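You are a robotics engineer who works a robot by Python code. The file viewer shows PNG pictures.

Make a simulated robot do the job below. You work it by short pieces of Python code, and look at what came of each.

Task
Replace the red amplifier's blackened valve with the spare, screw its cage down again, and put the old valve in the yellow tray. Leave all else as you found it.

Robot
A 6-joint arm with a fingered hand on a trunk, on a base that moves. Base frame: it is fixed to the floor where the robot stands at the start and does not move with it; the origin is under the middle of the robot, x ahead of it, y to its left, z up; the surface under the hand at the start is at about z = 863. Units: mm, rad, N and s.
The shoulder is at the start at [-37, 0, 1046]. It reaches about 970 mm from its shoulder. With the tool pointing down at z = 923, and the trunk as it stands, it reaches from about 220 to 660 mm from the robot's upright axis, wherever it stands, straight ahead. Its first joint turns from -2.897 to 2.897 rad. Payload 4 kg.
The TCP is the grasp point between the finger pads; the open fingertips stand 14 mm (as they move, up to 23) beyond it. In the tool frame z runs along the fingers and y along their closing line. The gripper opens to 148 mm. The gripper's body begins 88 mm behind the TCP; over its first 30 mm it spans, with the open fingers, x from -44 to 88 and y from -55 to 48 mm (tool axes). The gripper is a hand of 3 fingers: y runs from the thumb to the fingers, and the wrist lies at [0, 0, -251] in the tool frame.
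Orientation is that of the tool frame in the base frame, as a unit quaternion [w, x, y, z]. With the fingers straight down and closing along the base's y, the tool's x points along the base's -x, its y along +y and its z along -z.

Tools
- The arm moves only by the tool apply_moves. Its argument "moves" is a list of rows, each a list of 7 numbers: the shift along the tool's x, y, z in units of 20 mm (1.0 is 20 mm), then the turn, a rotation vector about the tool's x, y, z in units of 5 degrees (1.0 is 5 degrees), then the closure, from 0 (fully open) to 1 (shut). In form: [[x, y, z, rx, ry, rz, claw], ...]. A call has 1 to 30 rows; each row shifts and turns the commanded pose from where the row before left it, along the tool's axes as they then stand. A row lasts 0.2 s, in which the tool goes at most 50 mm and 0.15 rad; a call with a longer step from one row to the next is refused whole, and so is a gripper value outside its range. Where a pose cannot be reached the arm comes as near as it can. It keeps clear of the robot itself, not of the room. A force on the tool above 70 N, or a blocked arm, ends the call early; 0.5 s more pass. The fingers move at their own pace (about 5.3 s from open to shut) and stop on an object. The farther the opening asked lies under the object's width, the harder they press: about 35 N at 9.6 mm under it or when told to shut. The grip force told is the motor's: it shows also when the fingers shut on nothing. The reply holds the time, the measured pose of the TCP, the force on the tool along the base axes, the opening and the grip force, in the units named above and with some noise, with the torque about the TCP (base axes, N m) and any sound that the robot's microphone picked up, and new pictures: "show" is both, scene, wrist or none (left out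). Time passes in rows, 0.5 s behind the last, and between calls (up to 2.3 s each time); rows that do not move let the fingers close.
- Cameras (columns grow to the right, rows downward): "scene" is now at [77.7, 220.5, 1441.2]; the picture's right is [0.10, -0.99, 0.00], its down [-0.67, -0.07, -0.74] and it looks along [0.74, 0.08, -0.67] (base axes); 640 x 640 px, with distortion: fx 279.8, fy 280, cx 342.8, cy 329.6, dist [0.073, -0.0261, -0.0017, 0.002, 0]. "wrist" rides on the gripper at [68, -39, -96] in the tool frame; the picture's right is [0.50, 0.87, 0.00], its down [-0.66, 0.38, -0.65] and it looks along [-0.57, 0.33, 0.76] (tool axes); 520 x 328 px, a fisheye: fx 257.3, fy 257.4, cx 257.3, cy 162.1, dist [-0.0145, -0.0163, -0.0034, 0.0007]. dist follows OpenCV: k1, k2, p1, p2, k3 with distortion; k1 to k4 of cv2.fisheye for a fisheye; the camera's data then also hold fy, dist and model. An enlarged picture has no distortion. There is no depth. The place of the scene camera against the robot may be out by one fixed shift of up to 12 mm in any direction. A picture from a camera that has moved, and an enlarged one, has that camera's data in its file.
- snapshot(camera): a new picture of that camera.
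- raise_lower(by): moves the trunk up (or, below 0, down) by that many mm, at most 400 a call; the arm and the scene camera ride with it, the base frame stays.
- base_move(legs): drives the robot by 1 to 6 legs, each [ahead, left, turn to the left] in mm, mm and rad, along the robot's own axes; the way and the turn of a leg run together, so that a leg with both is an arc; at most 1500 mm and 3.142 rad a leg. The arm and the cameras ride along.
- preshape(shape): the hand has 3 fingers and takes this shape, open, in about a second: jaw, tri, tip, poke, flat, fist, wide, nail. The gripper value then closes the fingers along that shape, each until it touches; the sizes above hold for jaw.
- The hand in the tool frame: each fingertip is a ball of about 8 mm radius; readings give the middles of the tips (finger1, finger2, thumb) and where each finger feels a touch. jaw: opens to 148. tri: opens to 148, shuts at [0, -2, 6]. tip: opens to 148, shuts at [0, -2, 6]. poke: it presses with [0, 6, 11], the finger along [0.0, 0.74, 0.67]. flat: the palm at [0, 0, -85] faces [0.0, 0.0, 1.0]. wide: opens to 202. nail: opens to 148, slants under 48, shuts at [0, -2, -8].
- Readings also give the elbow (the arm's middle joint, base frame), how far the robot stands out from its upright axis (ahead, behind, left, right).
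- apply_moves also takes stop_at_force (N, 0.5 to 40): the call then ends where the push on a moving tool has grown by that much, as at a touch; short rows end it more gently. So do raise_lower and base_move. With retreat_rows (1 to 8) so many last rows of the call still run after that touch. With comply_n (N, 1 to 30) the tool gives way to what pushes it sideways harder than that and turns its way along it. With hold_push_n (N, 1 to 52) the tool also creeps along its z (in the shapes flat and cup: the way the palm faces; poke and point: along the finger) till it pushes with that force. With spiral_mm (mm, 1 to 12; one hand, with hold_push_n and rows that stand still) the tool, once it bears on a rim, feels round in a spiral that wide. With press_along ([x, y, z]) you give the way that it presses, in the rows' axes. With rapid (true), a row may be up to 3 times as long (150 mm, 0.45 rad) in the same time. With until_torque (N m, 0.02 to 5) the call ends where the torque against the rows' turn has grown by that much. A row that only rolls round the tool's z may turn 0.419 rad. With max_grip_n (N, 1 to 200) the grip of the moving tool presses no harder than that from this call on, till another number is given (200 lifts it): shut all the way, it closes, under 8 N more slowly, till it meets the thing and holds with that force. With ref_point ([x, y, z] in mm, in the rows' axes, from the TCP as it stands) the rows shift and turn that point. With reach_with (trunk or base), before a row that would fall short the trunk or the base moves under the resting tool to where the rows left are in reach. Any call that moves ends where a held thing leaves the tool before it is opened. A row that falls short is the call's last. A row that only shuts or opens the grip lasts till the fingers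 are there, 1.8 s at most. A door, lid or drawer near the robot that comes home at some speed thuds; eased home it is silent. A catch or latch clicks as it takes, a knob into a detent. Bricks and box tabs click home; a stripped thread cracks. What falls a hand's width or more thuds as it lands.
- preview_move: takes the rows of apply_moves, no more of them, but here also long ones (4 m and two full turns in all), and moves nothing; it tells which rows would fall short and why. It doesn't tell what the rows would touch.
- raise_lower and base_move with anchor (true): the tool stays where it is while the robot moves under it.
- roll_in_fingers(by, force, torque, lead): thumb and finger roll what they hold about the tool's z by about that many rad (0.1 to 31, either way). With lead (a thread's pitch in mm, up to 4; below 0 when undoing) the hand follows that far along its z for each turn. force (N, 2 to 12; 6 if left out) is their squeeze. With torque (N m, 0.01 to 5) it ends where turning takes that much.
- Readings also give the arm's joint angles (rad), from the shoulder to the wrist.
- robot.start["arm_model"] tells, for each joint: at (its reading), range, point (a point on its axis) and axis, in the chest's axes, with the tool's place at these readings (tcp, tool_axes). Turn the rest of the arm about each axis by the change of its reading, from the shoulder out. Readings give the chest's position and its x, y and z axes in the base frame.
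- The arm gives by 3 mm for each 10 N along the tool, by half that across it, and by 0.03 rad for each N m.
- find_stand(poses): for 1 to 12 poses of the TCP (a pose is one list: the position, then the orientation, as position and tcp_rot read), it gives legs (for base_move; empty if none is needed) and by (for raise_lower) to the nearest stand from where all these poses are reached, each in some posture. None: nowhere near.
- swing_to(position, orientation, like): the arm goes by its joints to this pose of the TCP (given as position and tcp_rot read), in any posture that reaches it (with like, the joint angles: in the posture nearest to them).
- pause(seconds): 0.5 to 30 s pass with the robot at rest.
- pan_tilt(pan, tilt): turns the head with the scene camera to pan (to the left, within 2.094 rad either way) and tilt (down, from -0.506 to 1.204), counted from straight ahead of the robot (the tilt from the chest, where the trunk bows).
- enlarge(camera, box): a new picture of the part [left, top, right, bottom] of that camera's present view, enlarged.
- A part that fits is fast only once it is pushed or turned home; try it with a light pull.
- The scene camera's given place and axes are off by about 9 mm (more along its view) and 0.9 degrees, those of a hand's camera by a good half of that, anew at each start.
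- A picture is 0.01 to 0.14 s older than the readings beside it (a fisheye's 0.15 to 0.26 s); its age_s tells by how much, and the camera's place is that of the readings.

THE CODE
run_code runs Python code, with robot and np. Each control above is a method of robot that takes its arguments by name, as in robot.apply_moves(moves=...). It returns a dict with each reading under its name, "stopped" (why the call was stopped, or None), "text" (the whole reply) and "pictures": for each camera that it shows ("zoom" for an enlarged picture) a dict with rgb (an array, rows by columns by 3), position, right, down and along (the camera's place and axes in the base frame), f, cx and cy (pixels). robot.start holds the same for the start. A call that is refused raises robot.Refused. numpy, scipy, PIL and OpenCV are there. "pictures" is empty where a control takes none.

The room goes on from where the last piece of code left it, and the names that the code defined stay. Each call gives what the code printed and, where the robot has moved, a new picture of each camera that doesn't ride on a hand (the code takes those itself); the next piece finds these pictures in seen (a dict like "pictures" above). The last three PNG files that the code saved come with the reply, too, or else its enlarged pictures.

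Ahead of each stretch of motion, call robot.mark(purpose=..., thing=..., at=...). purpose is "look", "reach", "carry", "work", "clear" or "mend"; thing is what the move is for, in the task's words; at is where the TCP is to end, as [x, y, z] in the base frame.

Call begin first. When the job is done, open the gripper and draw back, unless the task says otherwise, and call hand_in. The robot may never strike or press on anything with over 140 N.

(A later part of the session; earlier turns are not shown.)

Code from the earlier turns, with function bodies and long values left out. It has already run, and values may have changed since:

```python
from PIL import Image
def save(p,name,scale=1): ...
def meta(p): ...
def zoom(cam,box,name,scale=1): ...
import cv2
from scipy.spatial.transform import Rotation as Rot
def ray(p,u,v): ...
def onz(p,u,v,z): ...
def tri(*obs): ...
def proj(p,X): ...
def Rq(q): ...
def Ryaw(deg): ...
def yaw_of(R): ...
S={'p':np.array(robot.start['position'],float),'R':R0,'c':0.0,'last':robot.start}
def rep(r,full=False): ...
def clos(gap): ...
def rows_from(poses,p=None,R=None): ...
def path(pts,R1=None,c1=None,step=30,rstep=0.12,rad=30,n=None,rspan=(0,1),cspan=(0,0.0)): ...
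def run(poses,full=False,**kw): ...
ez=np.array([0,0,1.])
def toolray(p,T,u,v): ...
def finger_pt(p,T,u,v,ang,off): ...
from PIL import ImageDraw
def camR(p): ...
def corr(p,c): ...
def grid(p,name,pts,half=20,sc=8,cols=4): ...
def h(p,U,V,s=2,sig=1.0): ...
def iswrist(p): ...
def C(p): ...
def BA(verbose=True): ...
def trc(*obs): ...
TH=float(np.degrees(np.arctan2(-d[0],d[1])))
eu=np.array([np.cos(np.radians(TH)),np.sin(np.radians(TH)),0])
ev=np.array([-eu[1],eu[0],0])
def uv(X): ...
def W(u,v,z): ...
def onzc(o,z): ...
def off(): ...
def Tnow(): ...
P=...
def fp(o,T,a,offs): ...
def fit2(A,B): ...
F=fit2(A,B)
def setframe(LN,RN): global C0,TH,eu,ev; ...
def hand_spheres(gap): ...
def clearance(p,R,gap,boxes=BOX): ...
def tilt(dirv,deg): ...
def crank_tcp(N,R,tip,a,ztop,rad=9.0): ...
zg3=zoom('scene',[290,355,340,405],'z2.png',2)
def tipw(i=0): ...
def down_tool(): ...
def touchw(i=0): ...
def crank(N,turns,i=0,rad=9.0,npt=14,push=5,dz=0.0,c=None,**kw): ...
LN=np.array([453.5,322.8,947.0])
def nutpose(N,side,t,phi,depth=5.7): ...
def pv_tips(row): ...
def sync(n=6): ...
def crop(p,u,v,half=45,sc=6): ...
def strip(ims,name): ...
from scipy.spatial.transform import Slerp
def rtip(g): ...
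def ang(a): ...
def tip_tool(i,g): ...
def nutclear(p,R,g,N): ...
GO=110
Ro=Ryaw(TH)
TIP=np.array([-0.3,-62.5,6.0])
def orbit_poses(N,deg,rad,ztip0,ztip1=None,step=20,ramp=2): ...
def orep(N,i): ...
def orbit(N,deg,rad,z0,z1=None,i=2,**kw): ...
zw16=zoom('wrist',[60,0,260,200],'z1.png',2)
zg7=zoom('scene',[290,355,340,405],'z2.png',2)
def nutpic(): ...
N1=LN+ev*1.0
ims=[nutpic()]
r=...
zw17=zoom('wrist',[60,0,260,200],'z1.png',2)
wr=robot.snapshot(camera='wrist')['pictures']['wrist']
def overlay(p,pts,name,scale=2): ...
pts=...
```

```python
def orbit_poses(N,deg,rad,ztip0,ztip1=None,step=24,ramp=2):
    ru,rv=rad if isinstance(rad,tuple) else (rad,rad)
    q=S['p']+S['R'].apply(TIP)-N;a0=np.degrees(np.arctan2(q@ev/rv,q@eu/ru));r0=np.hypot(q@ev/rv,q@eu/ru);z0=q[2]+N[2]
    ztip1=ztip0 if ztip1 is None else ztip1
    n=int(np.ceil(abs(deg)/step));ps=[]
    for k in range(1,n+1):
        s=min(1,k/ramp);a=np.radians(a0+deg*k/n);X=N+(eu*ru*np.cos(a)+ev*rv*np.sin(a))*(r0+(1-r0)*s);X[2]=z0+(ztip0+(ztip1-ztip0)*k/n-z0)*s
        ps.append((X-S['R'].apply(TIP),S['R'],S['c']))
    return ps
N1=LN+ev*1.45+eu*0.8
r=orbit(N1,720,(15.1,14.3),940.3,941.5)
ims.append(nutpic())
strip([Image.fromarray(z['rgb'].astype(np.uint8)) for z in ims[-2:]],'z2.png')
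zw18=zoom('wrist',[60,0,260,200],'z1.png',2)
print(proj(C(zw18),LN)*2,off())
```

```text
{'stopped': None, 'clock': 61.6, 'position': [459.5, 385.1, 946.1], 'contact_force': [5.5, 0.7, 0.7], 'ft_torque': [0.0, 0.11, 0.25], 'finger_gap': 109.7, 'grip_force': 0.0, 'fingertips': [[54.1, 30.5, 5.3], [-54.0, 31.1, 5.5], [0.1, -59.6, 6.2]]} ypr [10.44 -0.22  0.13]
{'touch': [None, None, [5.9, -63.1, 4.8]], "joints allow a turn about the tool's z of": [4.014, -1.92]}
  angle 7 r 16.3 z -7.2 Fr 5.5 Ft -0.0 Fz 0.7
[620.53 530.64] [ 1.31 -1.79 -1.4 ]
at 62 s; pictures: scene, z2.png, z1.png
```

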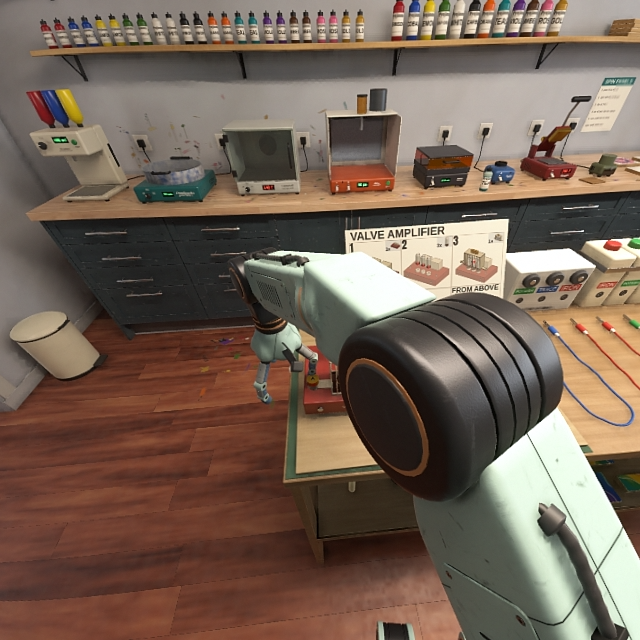

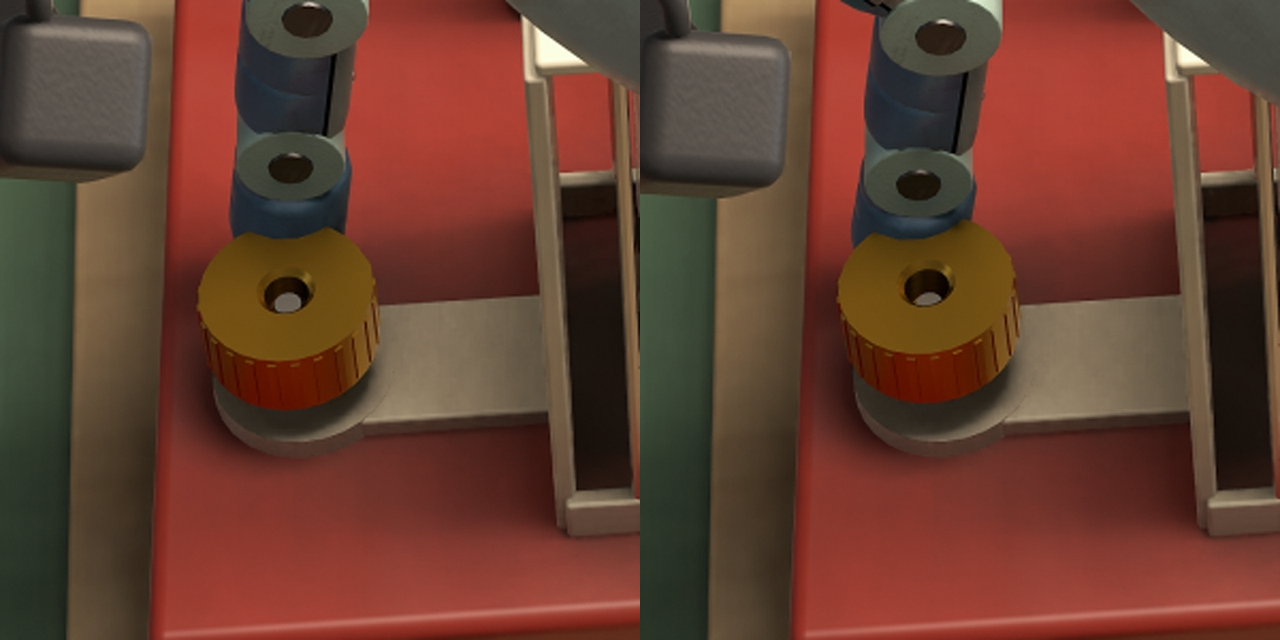

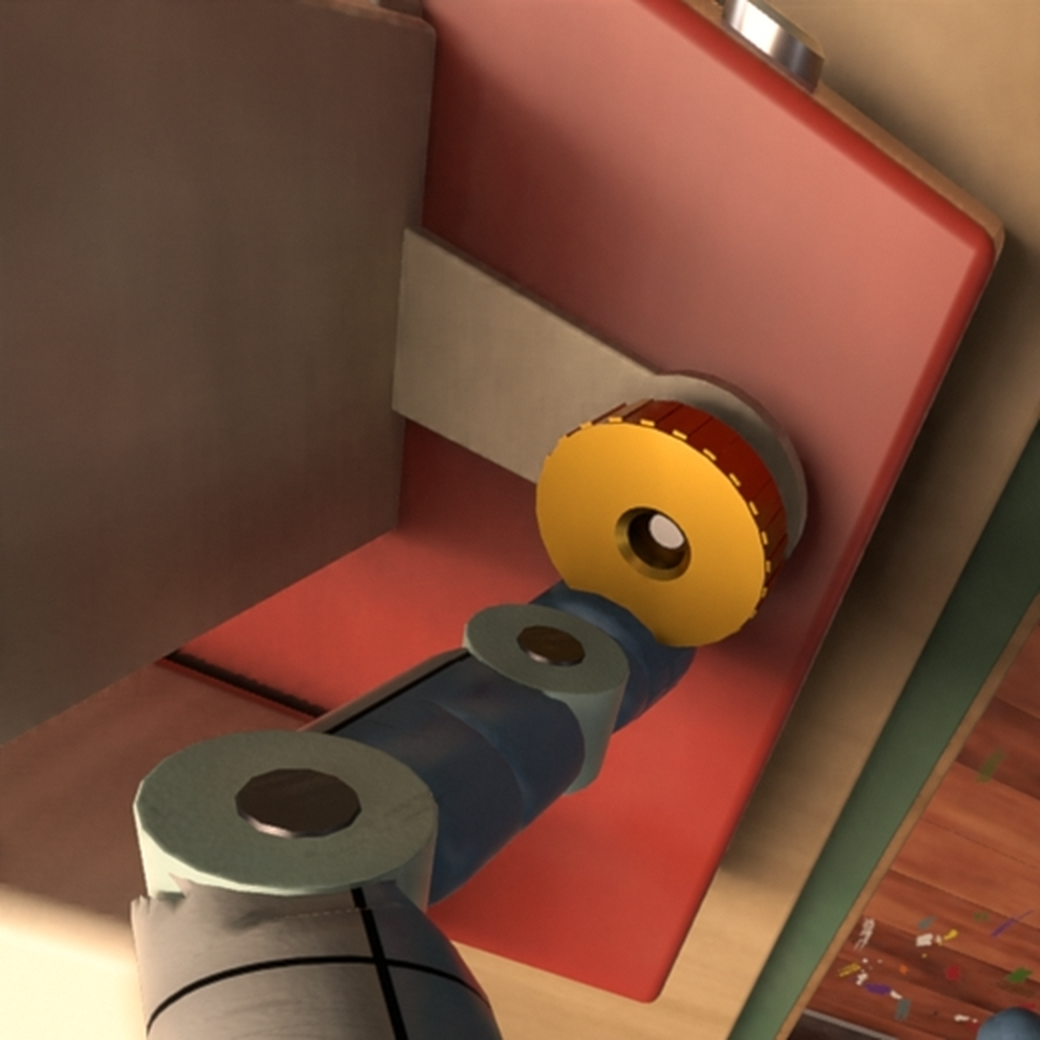

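```python
r=orbit(N1,360,(15.1,14.3),941.5,941.5)
ims.append(nutpic())
strip([Image.fromarray(z['rgb'].astype(np.uint8)).crop((160,180,420,480)).resize((650,750),Image.BICUBIC) for z in ims[-2:]],'z2.png')
zw19=zoom('wrist',[60,0,260,200],'z1.png',2)
```

```text
{'stopped': None, 'clock': 65.1, 'position': [460.9, 384.2, 946.8], 'contact_force': [6.1, -0.5, 0.7], 'ft_torque': [-0.03, -0.01, 0.33], 'finger_gap': 109.7, 'grip_force': 0.0, 'fingertips': [[54.1, 30.5, 5.3], [-54.0, 31.1, 5.5], [0.1, -59.6, 6.2]]} ypr [10.44 -0.22  0.13]
{'touch': [None, None, [6.1, -63.3, 6.1]], "joints allow a turn about the tool's z of": [4.014, -1.92]}
  angle 4 r 17.6 z -6.5 Fr 6.1 Ft -0.9 Fz 0.7
at 65 s; pictures: scene, z2.png, z1.png
```

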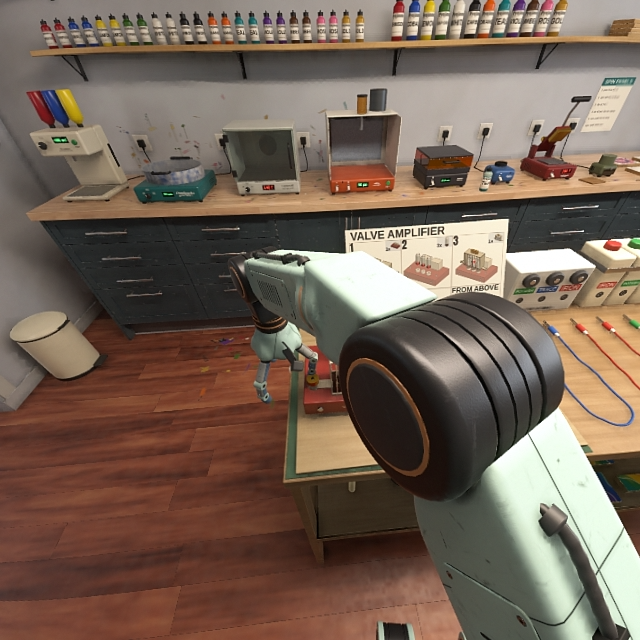

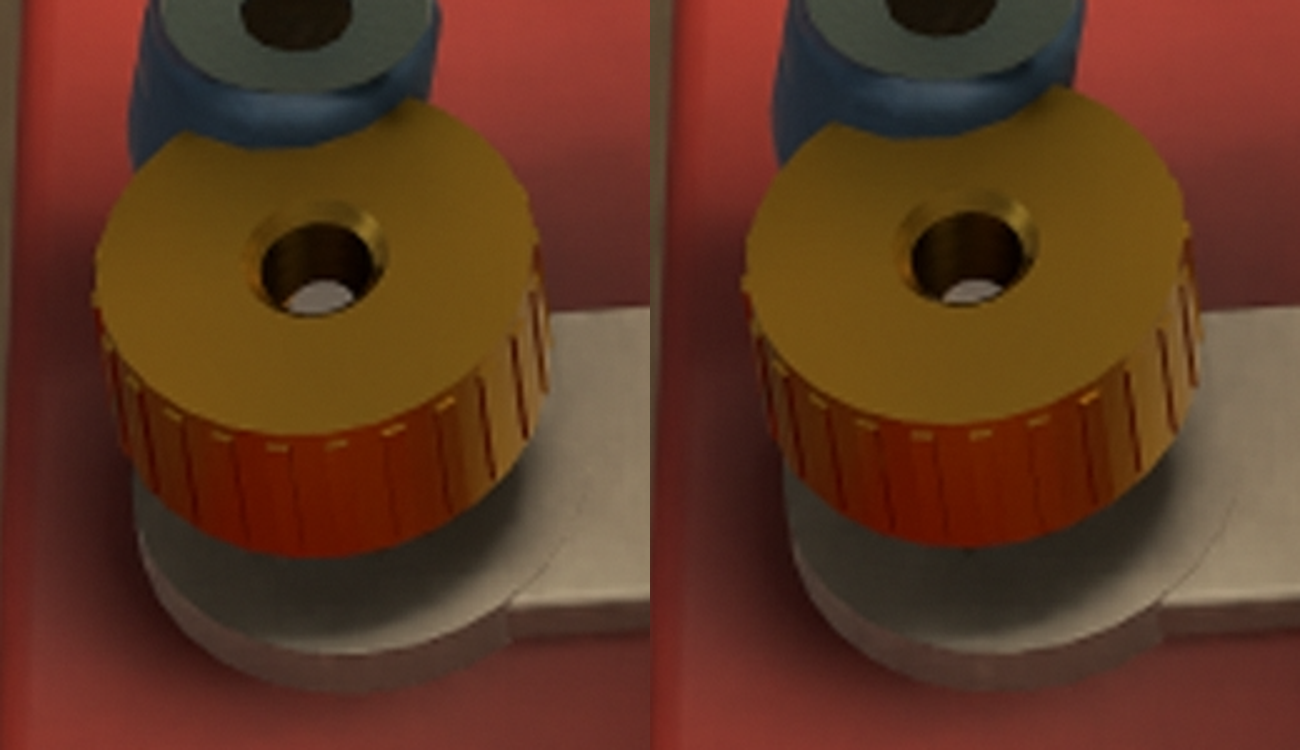

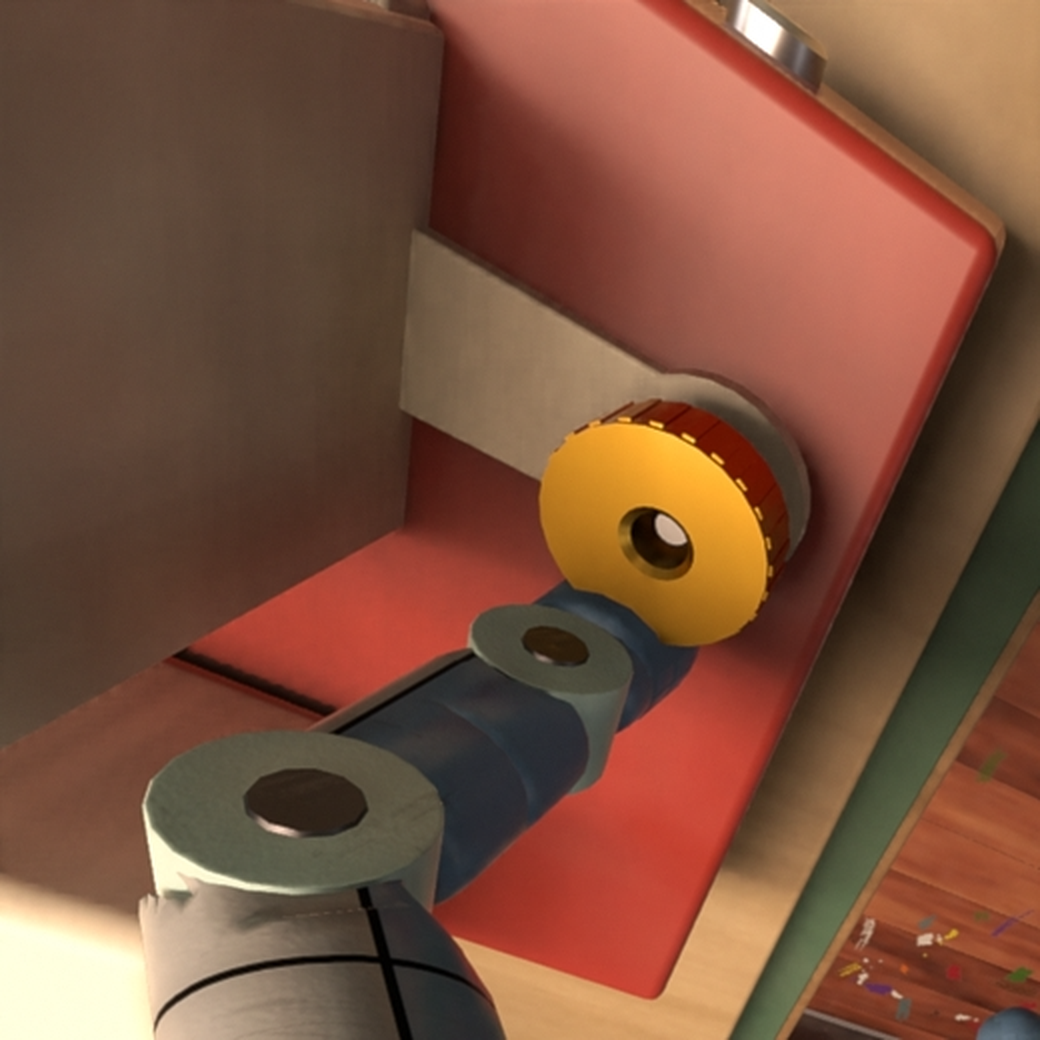

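```python
def nut_height(z,N,lo=-2,hi=20):
    """height of the nut's top: match the front arcs of its head's upper and lower edge in a scene zoom"""
    q=C(z);im=cv2.GaussianBlur(z['rgb'].astype(np.float32),(0,0),1.0);g=im[...,1]/(im[...,0]+8)
    from scipy.ndimage import map_coordinates as mc
    d=q['position']-N;a0=np.degrees(np.arctan2(d[1],d[0]));best=[]
    for dz in np.arange(lo,hi,0.1):
        s=0
        for zz,sg in ((0,1),(-11.8,-1)):
            U=np.array([proj(q,N+ang(a0+a)*13+ez*(dz+zz)) for a in range(-24,25,6)])
            s+=sg*(mc(g,[U[:,1]-2,U[:,0]],order=1)-mc(g,[U[:,1]+2,U[:,0]],order=1)).mean()
        best.append((s,dz))
    s,dz=max(best);return round(float(dz),2),round(float(s),2)
print([nut_height(z,LN) for z in ims],nut_height(zg3,LN))
hgt=nut_height(ims[-1],LN)[0]
robot.mark(purpose='work',thing='left cage nut',at=(S['p']+ez*7).tolist())
for k in range(3):
    r=orbit(N1,720,(15.1,14.3),947+hgt-7,947+hgt-5)
    ims.append(nutpic());h2,sc=nut_height(ims[-1],LN);print('height',h2,sc)
    ok=0.8<h2-hgt<3.5;hgt=h2
    if not ok or r['stopped'] or hgt>8.5: break
strip([Image.fromarray(z['rgb'].astype(np.uint8)).crop((160,150,420,480)).resize((520,660),Image.BICUBIC) for z in ims[-3:]],'z2.png')
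zw19=zoom('wrist',[60,0,260,200],'z1.png',2)
```

```text
[(0.4, 0.63), (1.4, 0.66), (2.8, 0.62), (3.9, 0.62)] (0.1, 0.65)
{'stopped': None, 'clock': 71.7, 'position': [460.2, 387.1, 952.6], 'contact_force': [2.5, 0.6, 1.6], 'ft_torque': [-0.08, 0.04, 0.22], 'finger_gap': 109.6, 'grip_force': 0.1, 'fingertips': [[54.1, 30.5, 5.3], [-54.0, 31.1, 5.5], [-0.9, -57.2, 7.0]]} ypr [10.33  0.01  0.11]
{'touch': [None, None, [5.7, -62.0, 4.8]], "joints allow a turn about the tool's z of": [4.014, -1.92]}
  angle 21 r 18.5 z -1.5 Fr 2.5 Ft -0.3 Fz 1.6
height 2.6 0.37
at 72 s; pictures: scene, z2.png, z1.png
```

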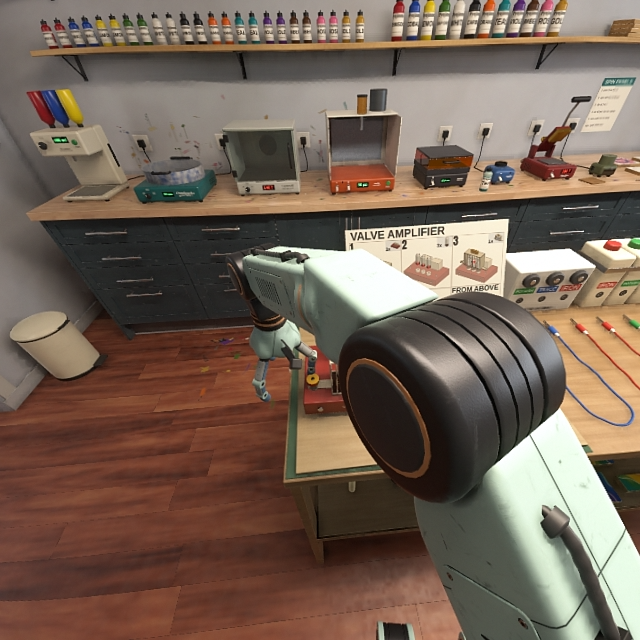

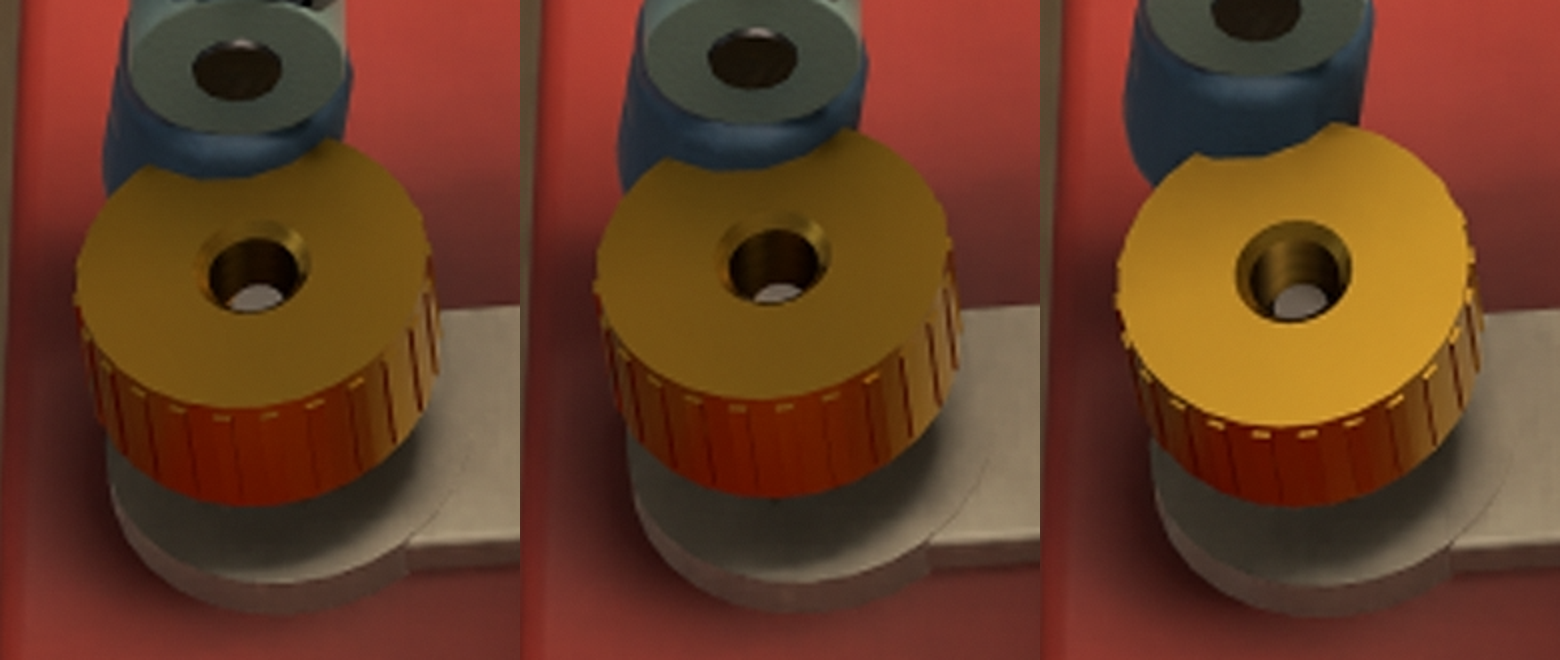

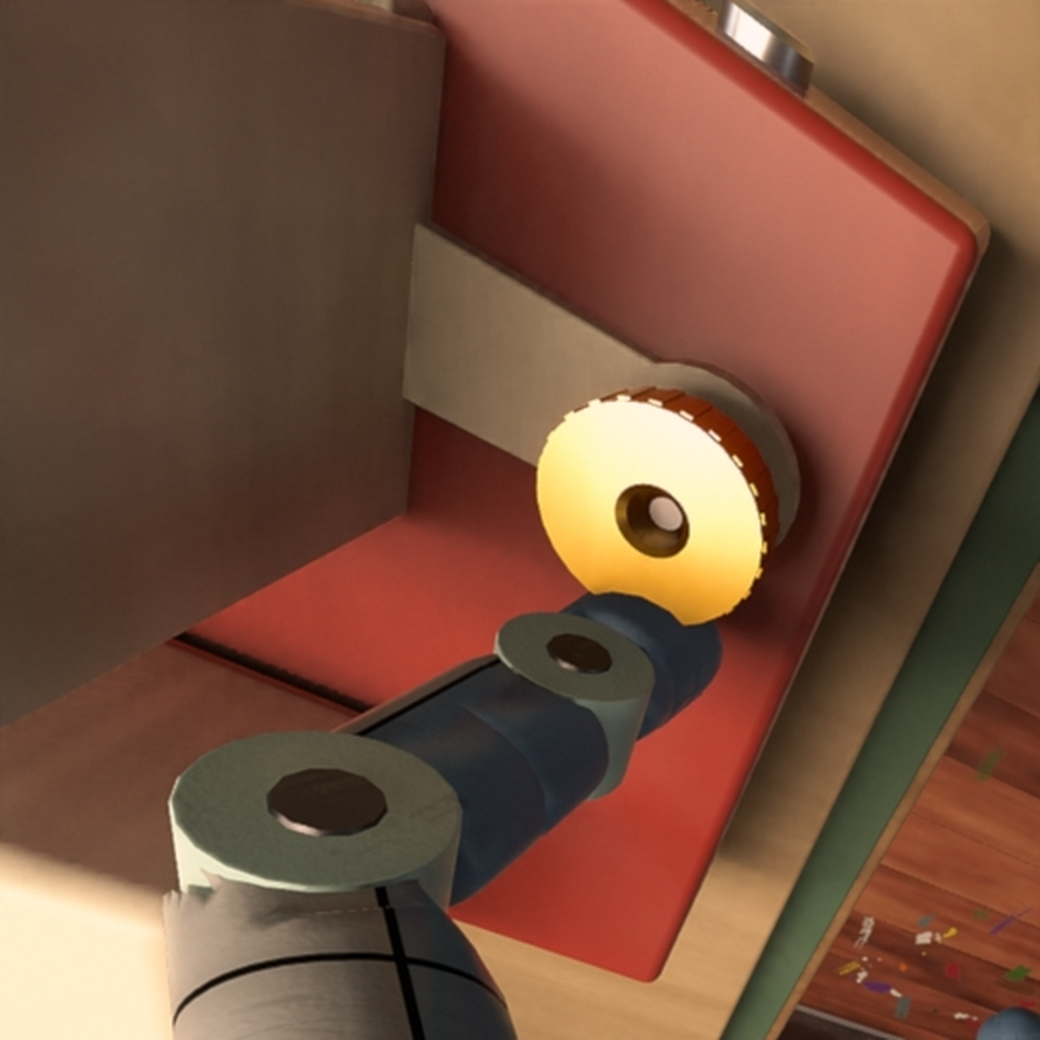

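```python
def trans_to_grip(N,ztop,R1,g1,g0=GO,n=13,i=2):
    """from the thumb-orbit pose to the upright three-finger pose over the nut"""
    p0=S['p'].copy();Ra=S['R'];q=p0+Ra.apply(TIP)-N;q[2]=0;q/=np.linalg.norm(q)
    zc=ztop+19
    ps=[(p0+q*5,Ra,clos(g0)),(p0+q*9+ez*6,Ra,clos(g0))];gs=[g0,g0]
    pa=p0+q*9;pa[2]=zc;pb=np.array([N[0],N[1],zc]);sl=Slerp([0,1],Rot.concatenate([Ra,R1]))
    for k in range(1,n+1):
        s=k/n;g=g0+(g1-g0)*min(1,s*1.05);X=pa+(pb-pa)*(s**1.5*(1.5-0.5*s))
        if k==1: X[2]-=5
        ps.append((X,sl(min(1,s*1.25)),clos(g)));gs.append(g)
    for d in (14,8,3,0): ps.append((np.array([N[0],N[1],ztop+d]),R1,clos(g1)));gs.append(g1)
    return ps,gs
LG=LN+ev*0.7
ps,gs=trans_to_grip(LG,951.0,Ryaw(TH-60),42)
Nt=LN+ez*5
print([(clearance(q,Q,g+4)['cage'],nutclear(q,Q,g,Nt)) for (q,Q,c),g in zip(ps,gs)])
assert min(clearance(q,Q,g+4)['cage'] for (q,Q,c),g in zip(ps,gs))>3
robot.mark(purpose='reach',thing='left cage nut',at=ps[-1][0].tolist())
r=run(ps);print(off())
zw20=zoom('wrist',[160,40,350,230],'z1.png',2);T20=Tnow()
zg8=nutpic();save(zg8,'z2.png');print(nut_height(zg8,LN),proj(C(zw20),Nt)*2)
```

```text
[(25.4, -0.8), (25.2, 3.2), (25.6, 0.1), (23.8, 3.7), (21.5, 3.7), (19.3, 3.7), (17.2, 3.7), (15.4, 3.7), (13.9, 4.0), (12.8, 5.2), (13.1, 6.7), (14.8, 8.1), (13.7, 8.7), (10.3, 9.1), (7.3, 11.0), (7.1, 8.4), (7.1, 6.9), (7.1, 6.9), (7.1, 6.9)]
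{'stopped': None, 'clock': 75.9, 'position': [452.9, 324.3, 951.7], 'contact_force': [-0.4, 0.2, 0.4], 'ft_torque': [0.01, -0.02, -0.02], 'finger_gap': 41.4, 'grip_force': 0.0, 'fingertips': [[25.6, 13.7, 6.2], [-25.1, 13.9, 6.0], [-0.5, -29.1, 6.1]]} ypr [-49.8   -0.04   0.36]
{"joints allow a turn about the tool's z of": [2.967, -2.967]}
[-0.48  0.81  0.7 ]
(4.4, 0.52) [499.11 641.94]
at 76 s; pictures: scene, z1.png, z2.png
```

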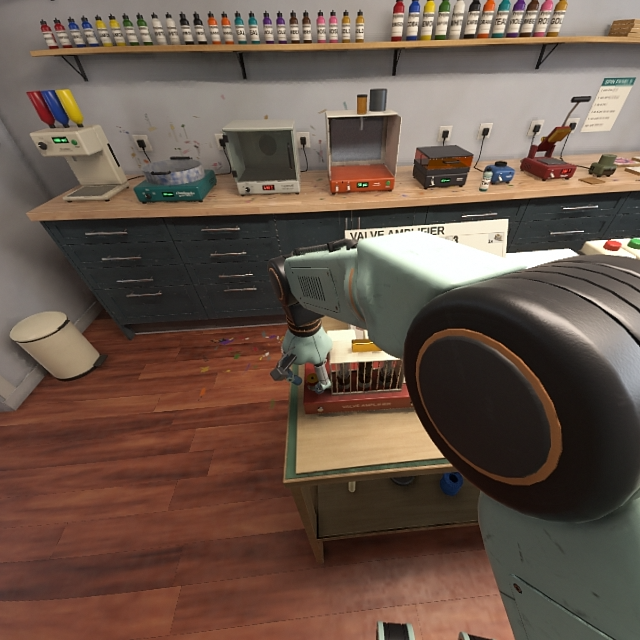

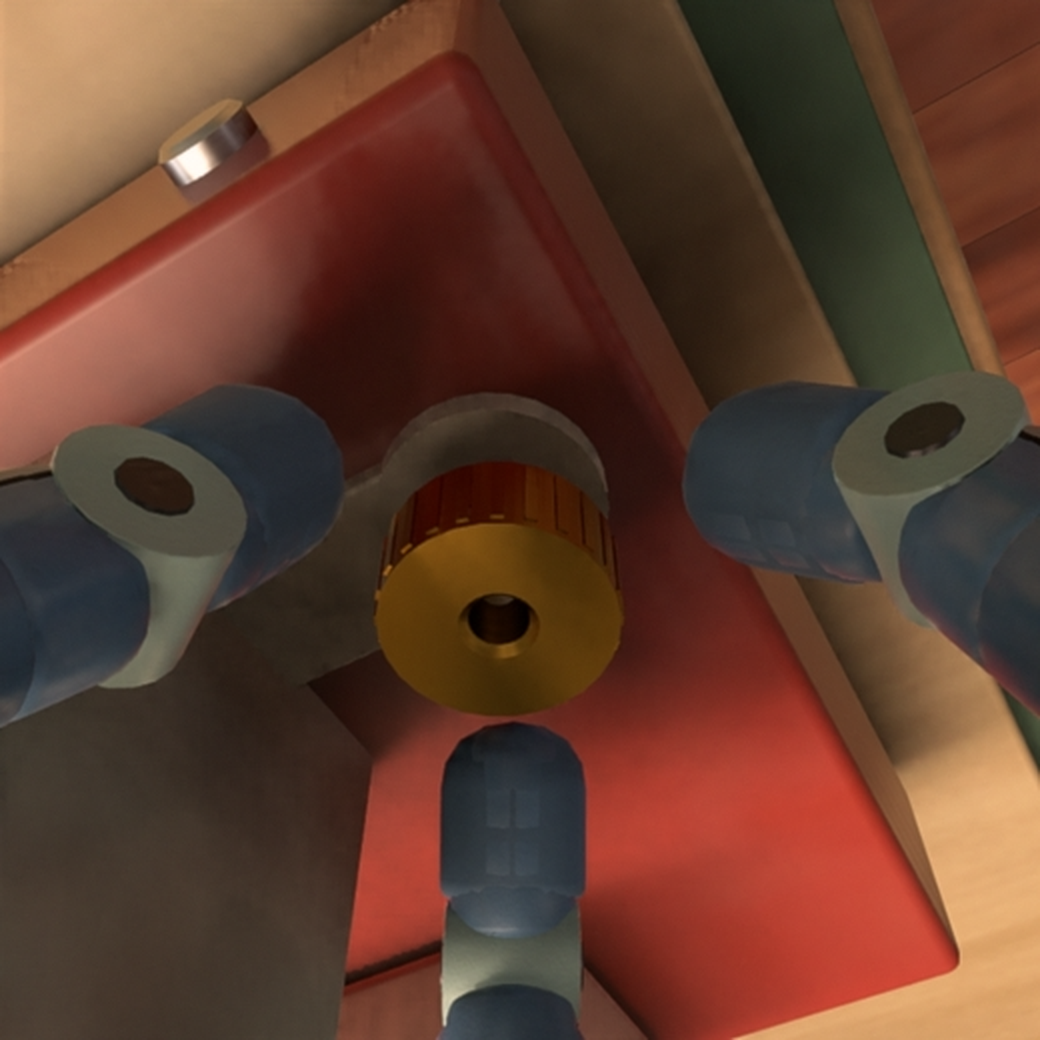

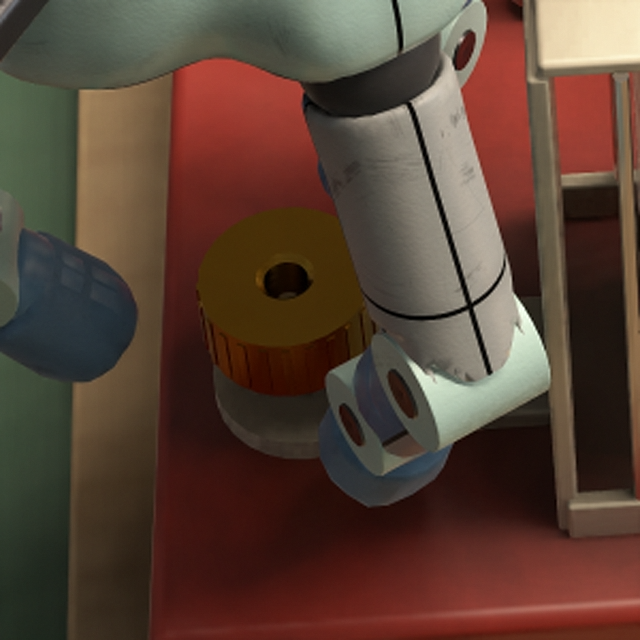

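```python
pg=S['p']+np.array([-0.4,-1.2,-1.2]);Rg=S['R']
robot.mark(purpose='reach',thing='left cage nut',at=pg.tolist())
r=run([(pg,Rg,clos(19))]*5)
zw21=zoom('wrist',[160,40,350,230],'z1.png',2);T21=Tnow();PL_grip=pg.copy()
robot.mark(purpose='carry',thing='left cage nut',at=(pg+ez*24).tolist())
r=run([(pg+ez*d,Rg,clos(19)) for d in (2,5,9,14,19,24)],stop_at_force=7)
zw22=zoom('wrist',[160,40,350,230],'z2.png',2);T22=Tnow()
zg9=zoom('scene',[275,345,395,465],'z3.png',2)
```

```text
{'stopped': None, 'clock': 77.4, 'position': [452.5, 321.4, 949.0], 'contact_force': [1.2, 0.8, -0.7], 'ft_torque': [0.03, 0.01, 0.02], 'finger_gap': 25.2, 'grip_force': 18.7, 'fingertips': [[14.8, 8.9, 4.5], [-14.7, 8.7, 3.4], [-0.4, -18.3, 5.5]]} ypr [-49.8   -0.04   0.36]
{'mean force': [0.36, -0.14, -0.13], 'touch': [[11.2, 6.8, 4.0], [-11.1, 6.3, 4.6], [-0.4, -12.9, 5.3]], "joints allow a turn about the tool's z of": [2.967, -2.967]}
{'stopped': None, 'clock': 79.1, 'position': [453.7, 322.3, 974.1], 'contact_force': [-0.8, 0.2, -0.5], 'ft_torque': [-0.02, -0.01, -0.02], 'finger_gap': 24.8, 'grip_force': 14.9, 'fingertips': [[14.8, 8.9, 4.5], [-14.9, 8.6, 5.0], [-0.4, -18.3, 5.5]]} ypr [-49.8   -0.04   0.36]
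{'touch': [[10.3, 6.1, 4.5], [-10.6, 6.1, 4.9], [0.4, -13.3, 4.8]], "joints allow a turn about the tool's z of": [2.967, -2.967]}
at 79 s; pictures: scene, z1.png, z2.png, z3.png
```

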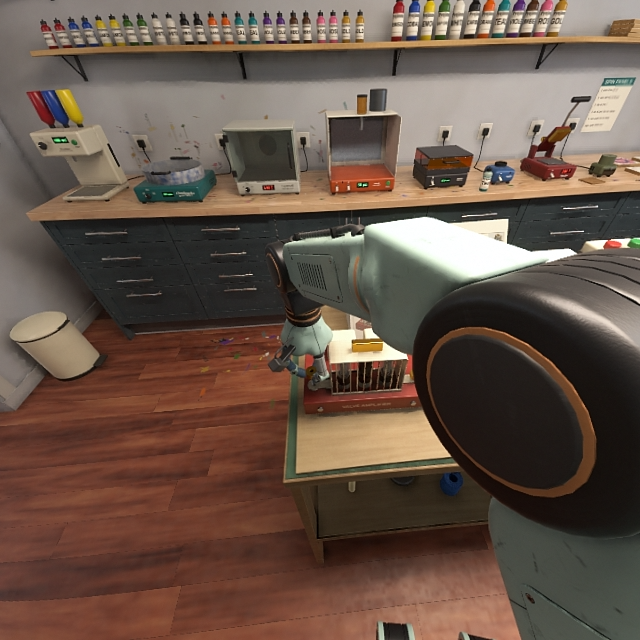

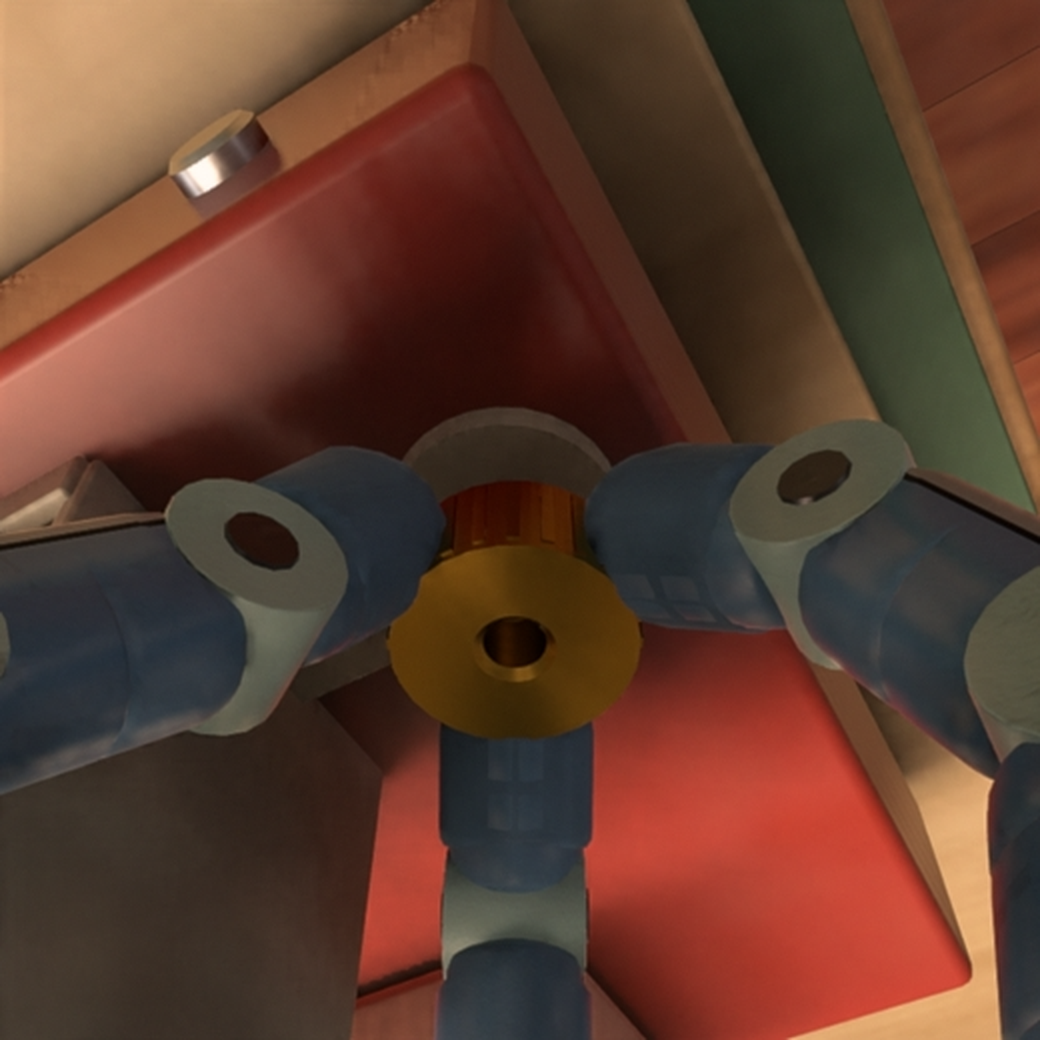

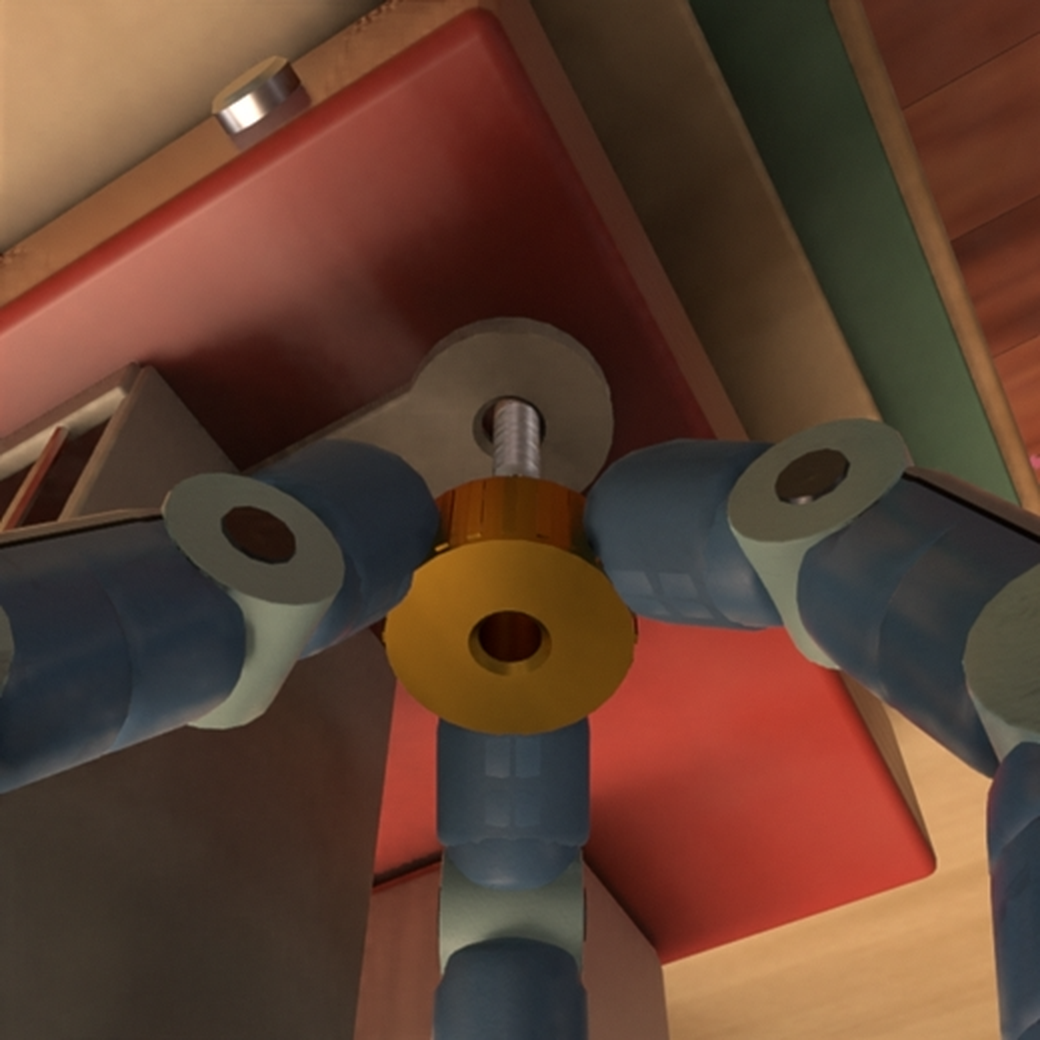

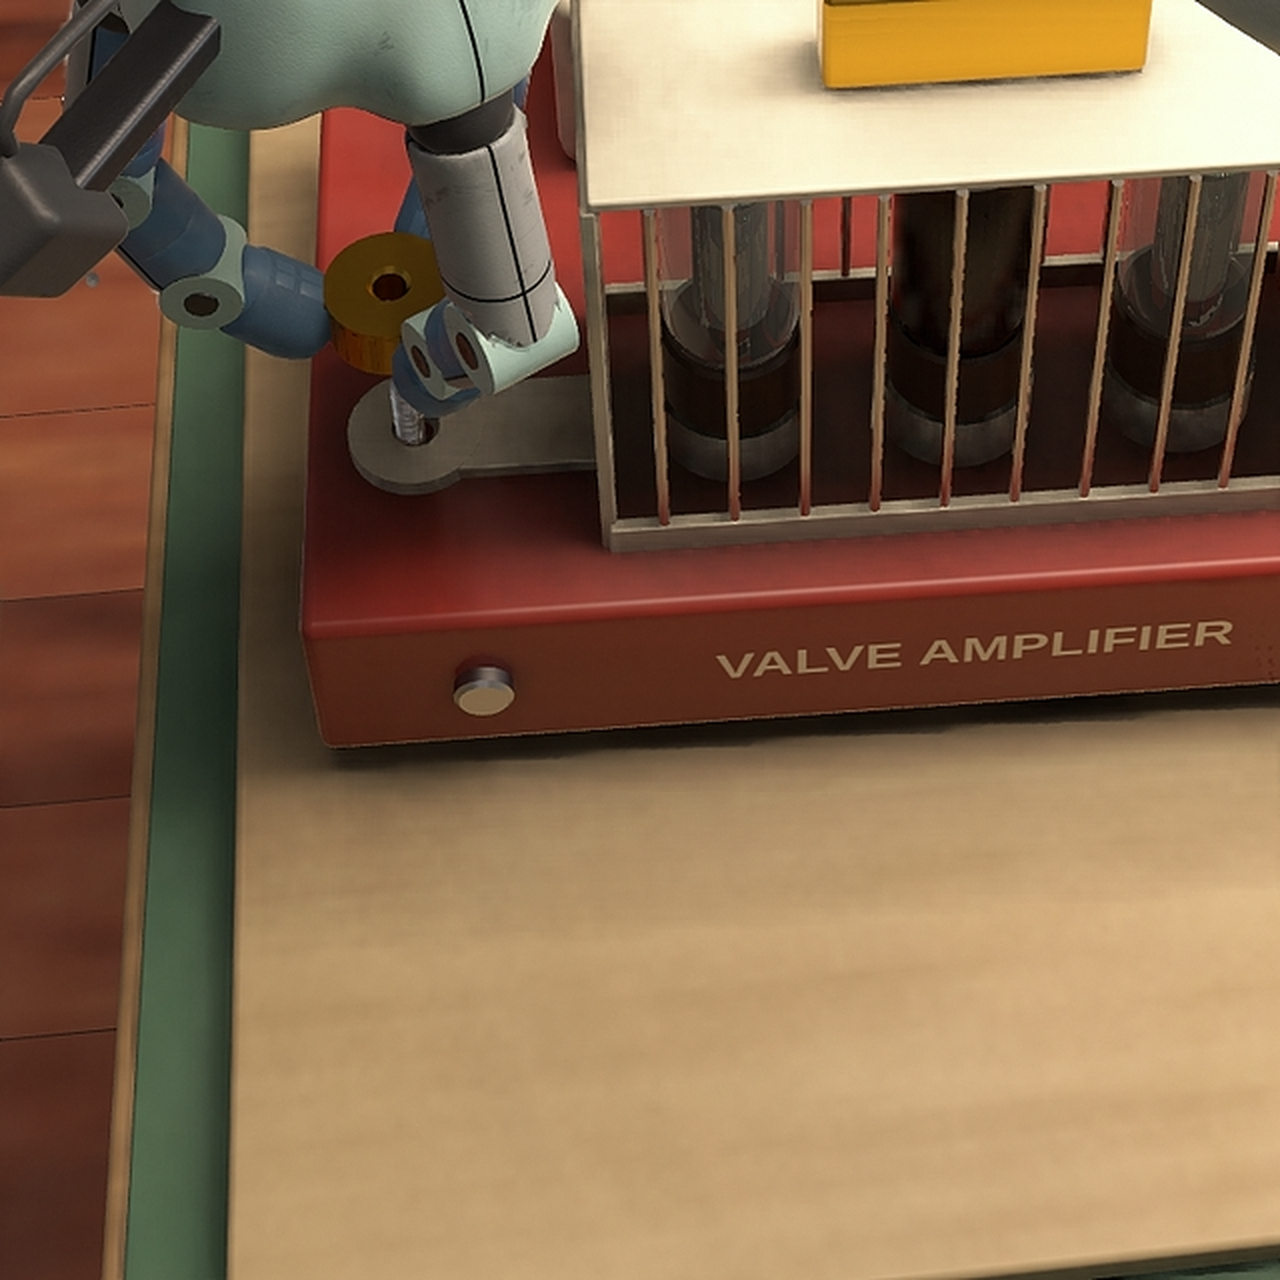

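```python
print('board FL',uv([290,334,868]))
PA=W(-120,116,897)
ps=path([W(-8,120,978),W(-120,117,972),PA],step=22,rad=35)
cl=[clearance(q,Q,20) for q,Q,c in ps];print(len(ps),min(c['cage'] for c in cl),min(c['chassis'] for c in cl))
pv=robot.preview_move(moves=rows_from(ps+[(PA-ez*15,S['R'],S['c'])]))['text'];print(pv)
assert pv.startswith('every') and min(c['cage'] for c in cl)>4
robot.mark(purpose='carry',thing='left cage nut',at=W(-120,116,887).tolist())
r=run(ps)
r=run([(PA-ez*d,S['R'],S['c']) for d in np.arange(1.5,20,1.5)],stop_at_force=2.5)
zw23=zoom('wrist',[160,40,350,230],'z1.png',2);T23=Tnow()
zg10=zoom('scene',[275,385,365,475],'z2.png',2)
```

```text
board FL [-159.22  150.99  868.  ]
11 10.4 19.3
every row is in reach
fingertips at the last pose, as now bent (base frame): [[332.0, 323.0, 878.0], [351.0, 300.0, 877.0], [321.0, 295.0, 877.0]]
{'stopped': 'stopped in row 9: the held thing left the tool; the commanded pose is now the measured one', 'clock': 81.3, 'position': [332.5, 304.3, 921.8], 'contact_force': [-0.2, -0.8, 0.2], 'ft_torque': [-0.03, 0.02, 0.04], 'finger_gap': 16.5, 'grip_force': 0.0, 'fingertips': [[14.5, 9.6, 6.3], [-13.2, 8.2, 6.2], [-0.3, -16.6, 6.0]]} ypr [-50.31  -0.04   0.36]
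{"joints allow a turn about the tool's z of": [2.793, -3.142], 'heard': 'thud', 'stopped in row 9': 'the held thing left the tool; the commanded pose is now the measured one'}
STOPPED stopped in row 9: the held thing left the tool; the commanded pose is now the measured one
{'stopped': "stopped in row 9: the force on the tool changed by as much as was asked; the commanded pose now lies on the row's line, as far along as the tool got", 'clock': 84.6, 'position': [336.3, 307.4, 887.1], 'contact_force': [-0.5, 0.9, 0.6], 'ft_torque': [-0.02, -0.01, 0.02], 'finger_gap': 18.9, 'grip_force': 0.0, 'fingertips': [[14.8, 9.2, 5.6], [-14.5, 8.6, 6.4], [-0.3, -16.6, 6.0]]} ypr [-50.31  -0.04   0.36]
{'touch': [None, None, [-3.1, -19.4, 15.1]], "joints allow a turn about the tool's z of": [2.793, -3.142], 'heard': 'thud, thud', 'stopped in row 9': "the force on the tool changed by as much as was asked; the commanded pose now lies on the row's line, as far along as the tool got"}
STOPPED stopped in row 9: the force on the tool changed by as much as was asked; the commanded pose now lies on the row's line, as far along as the tool got
at 85 s; pictures: scene, z1.png, z2.png
```

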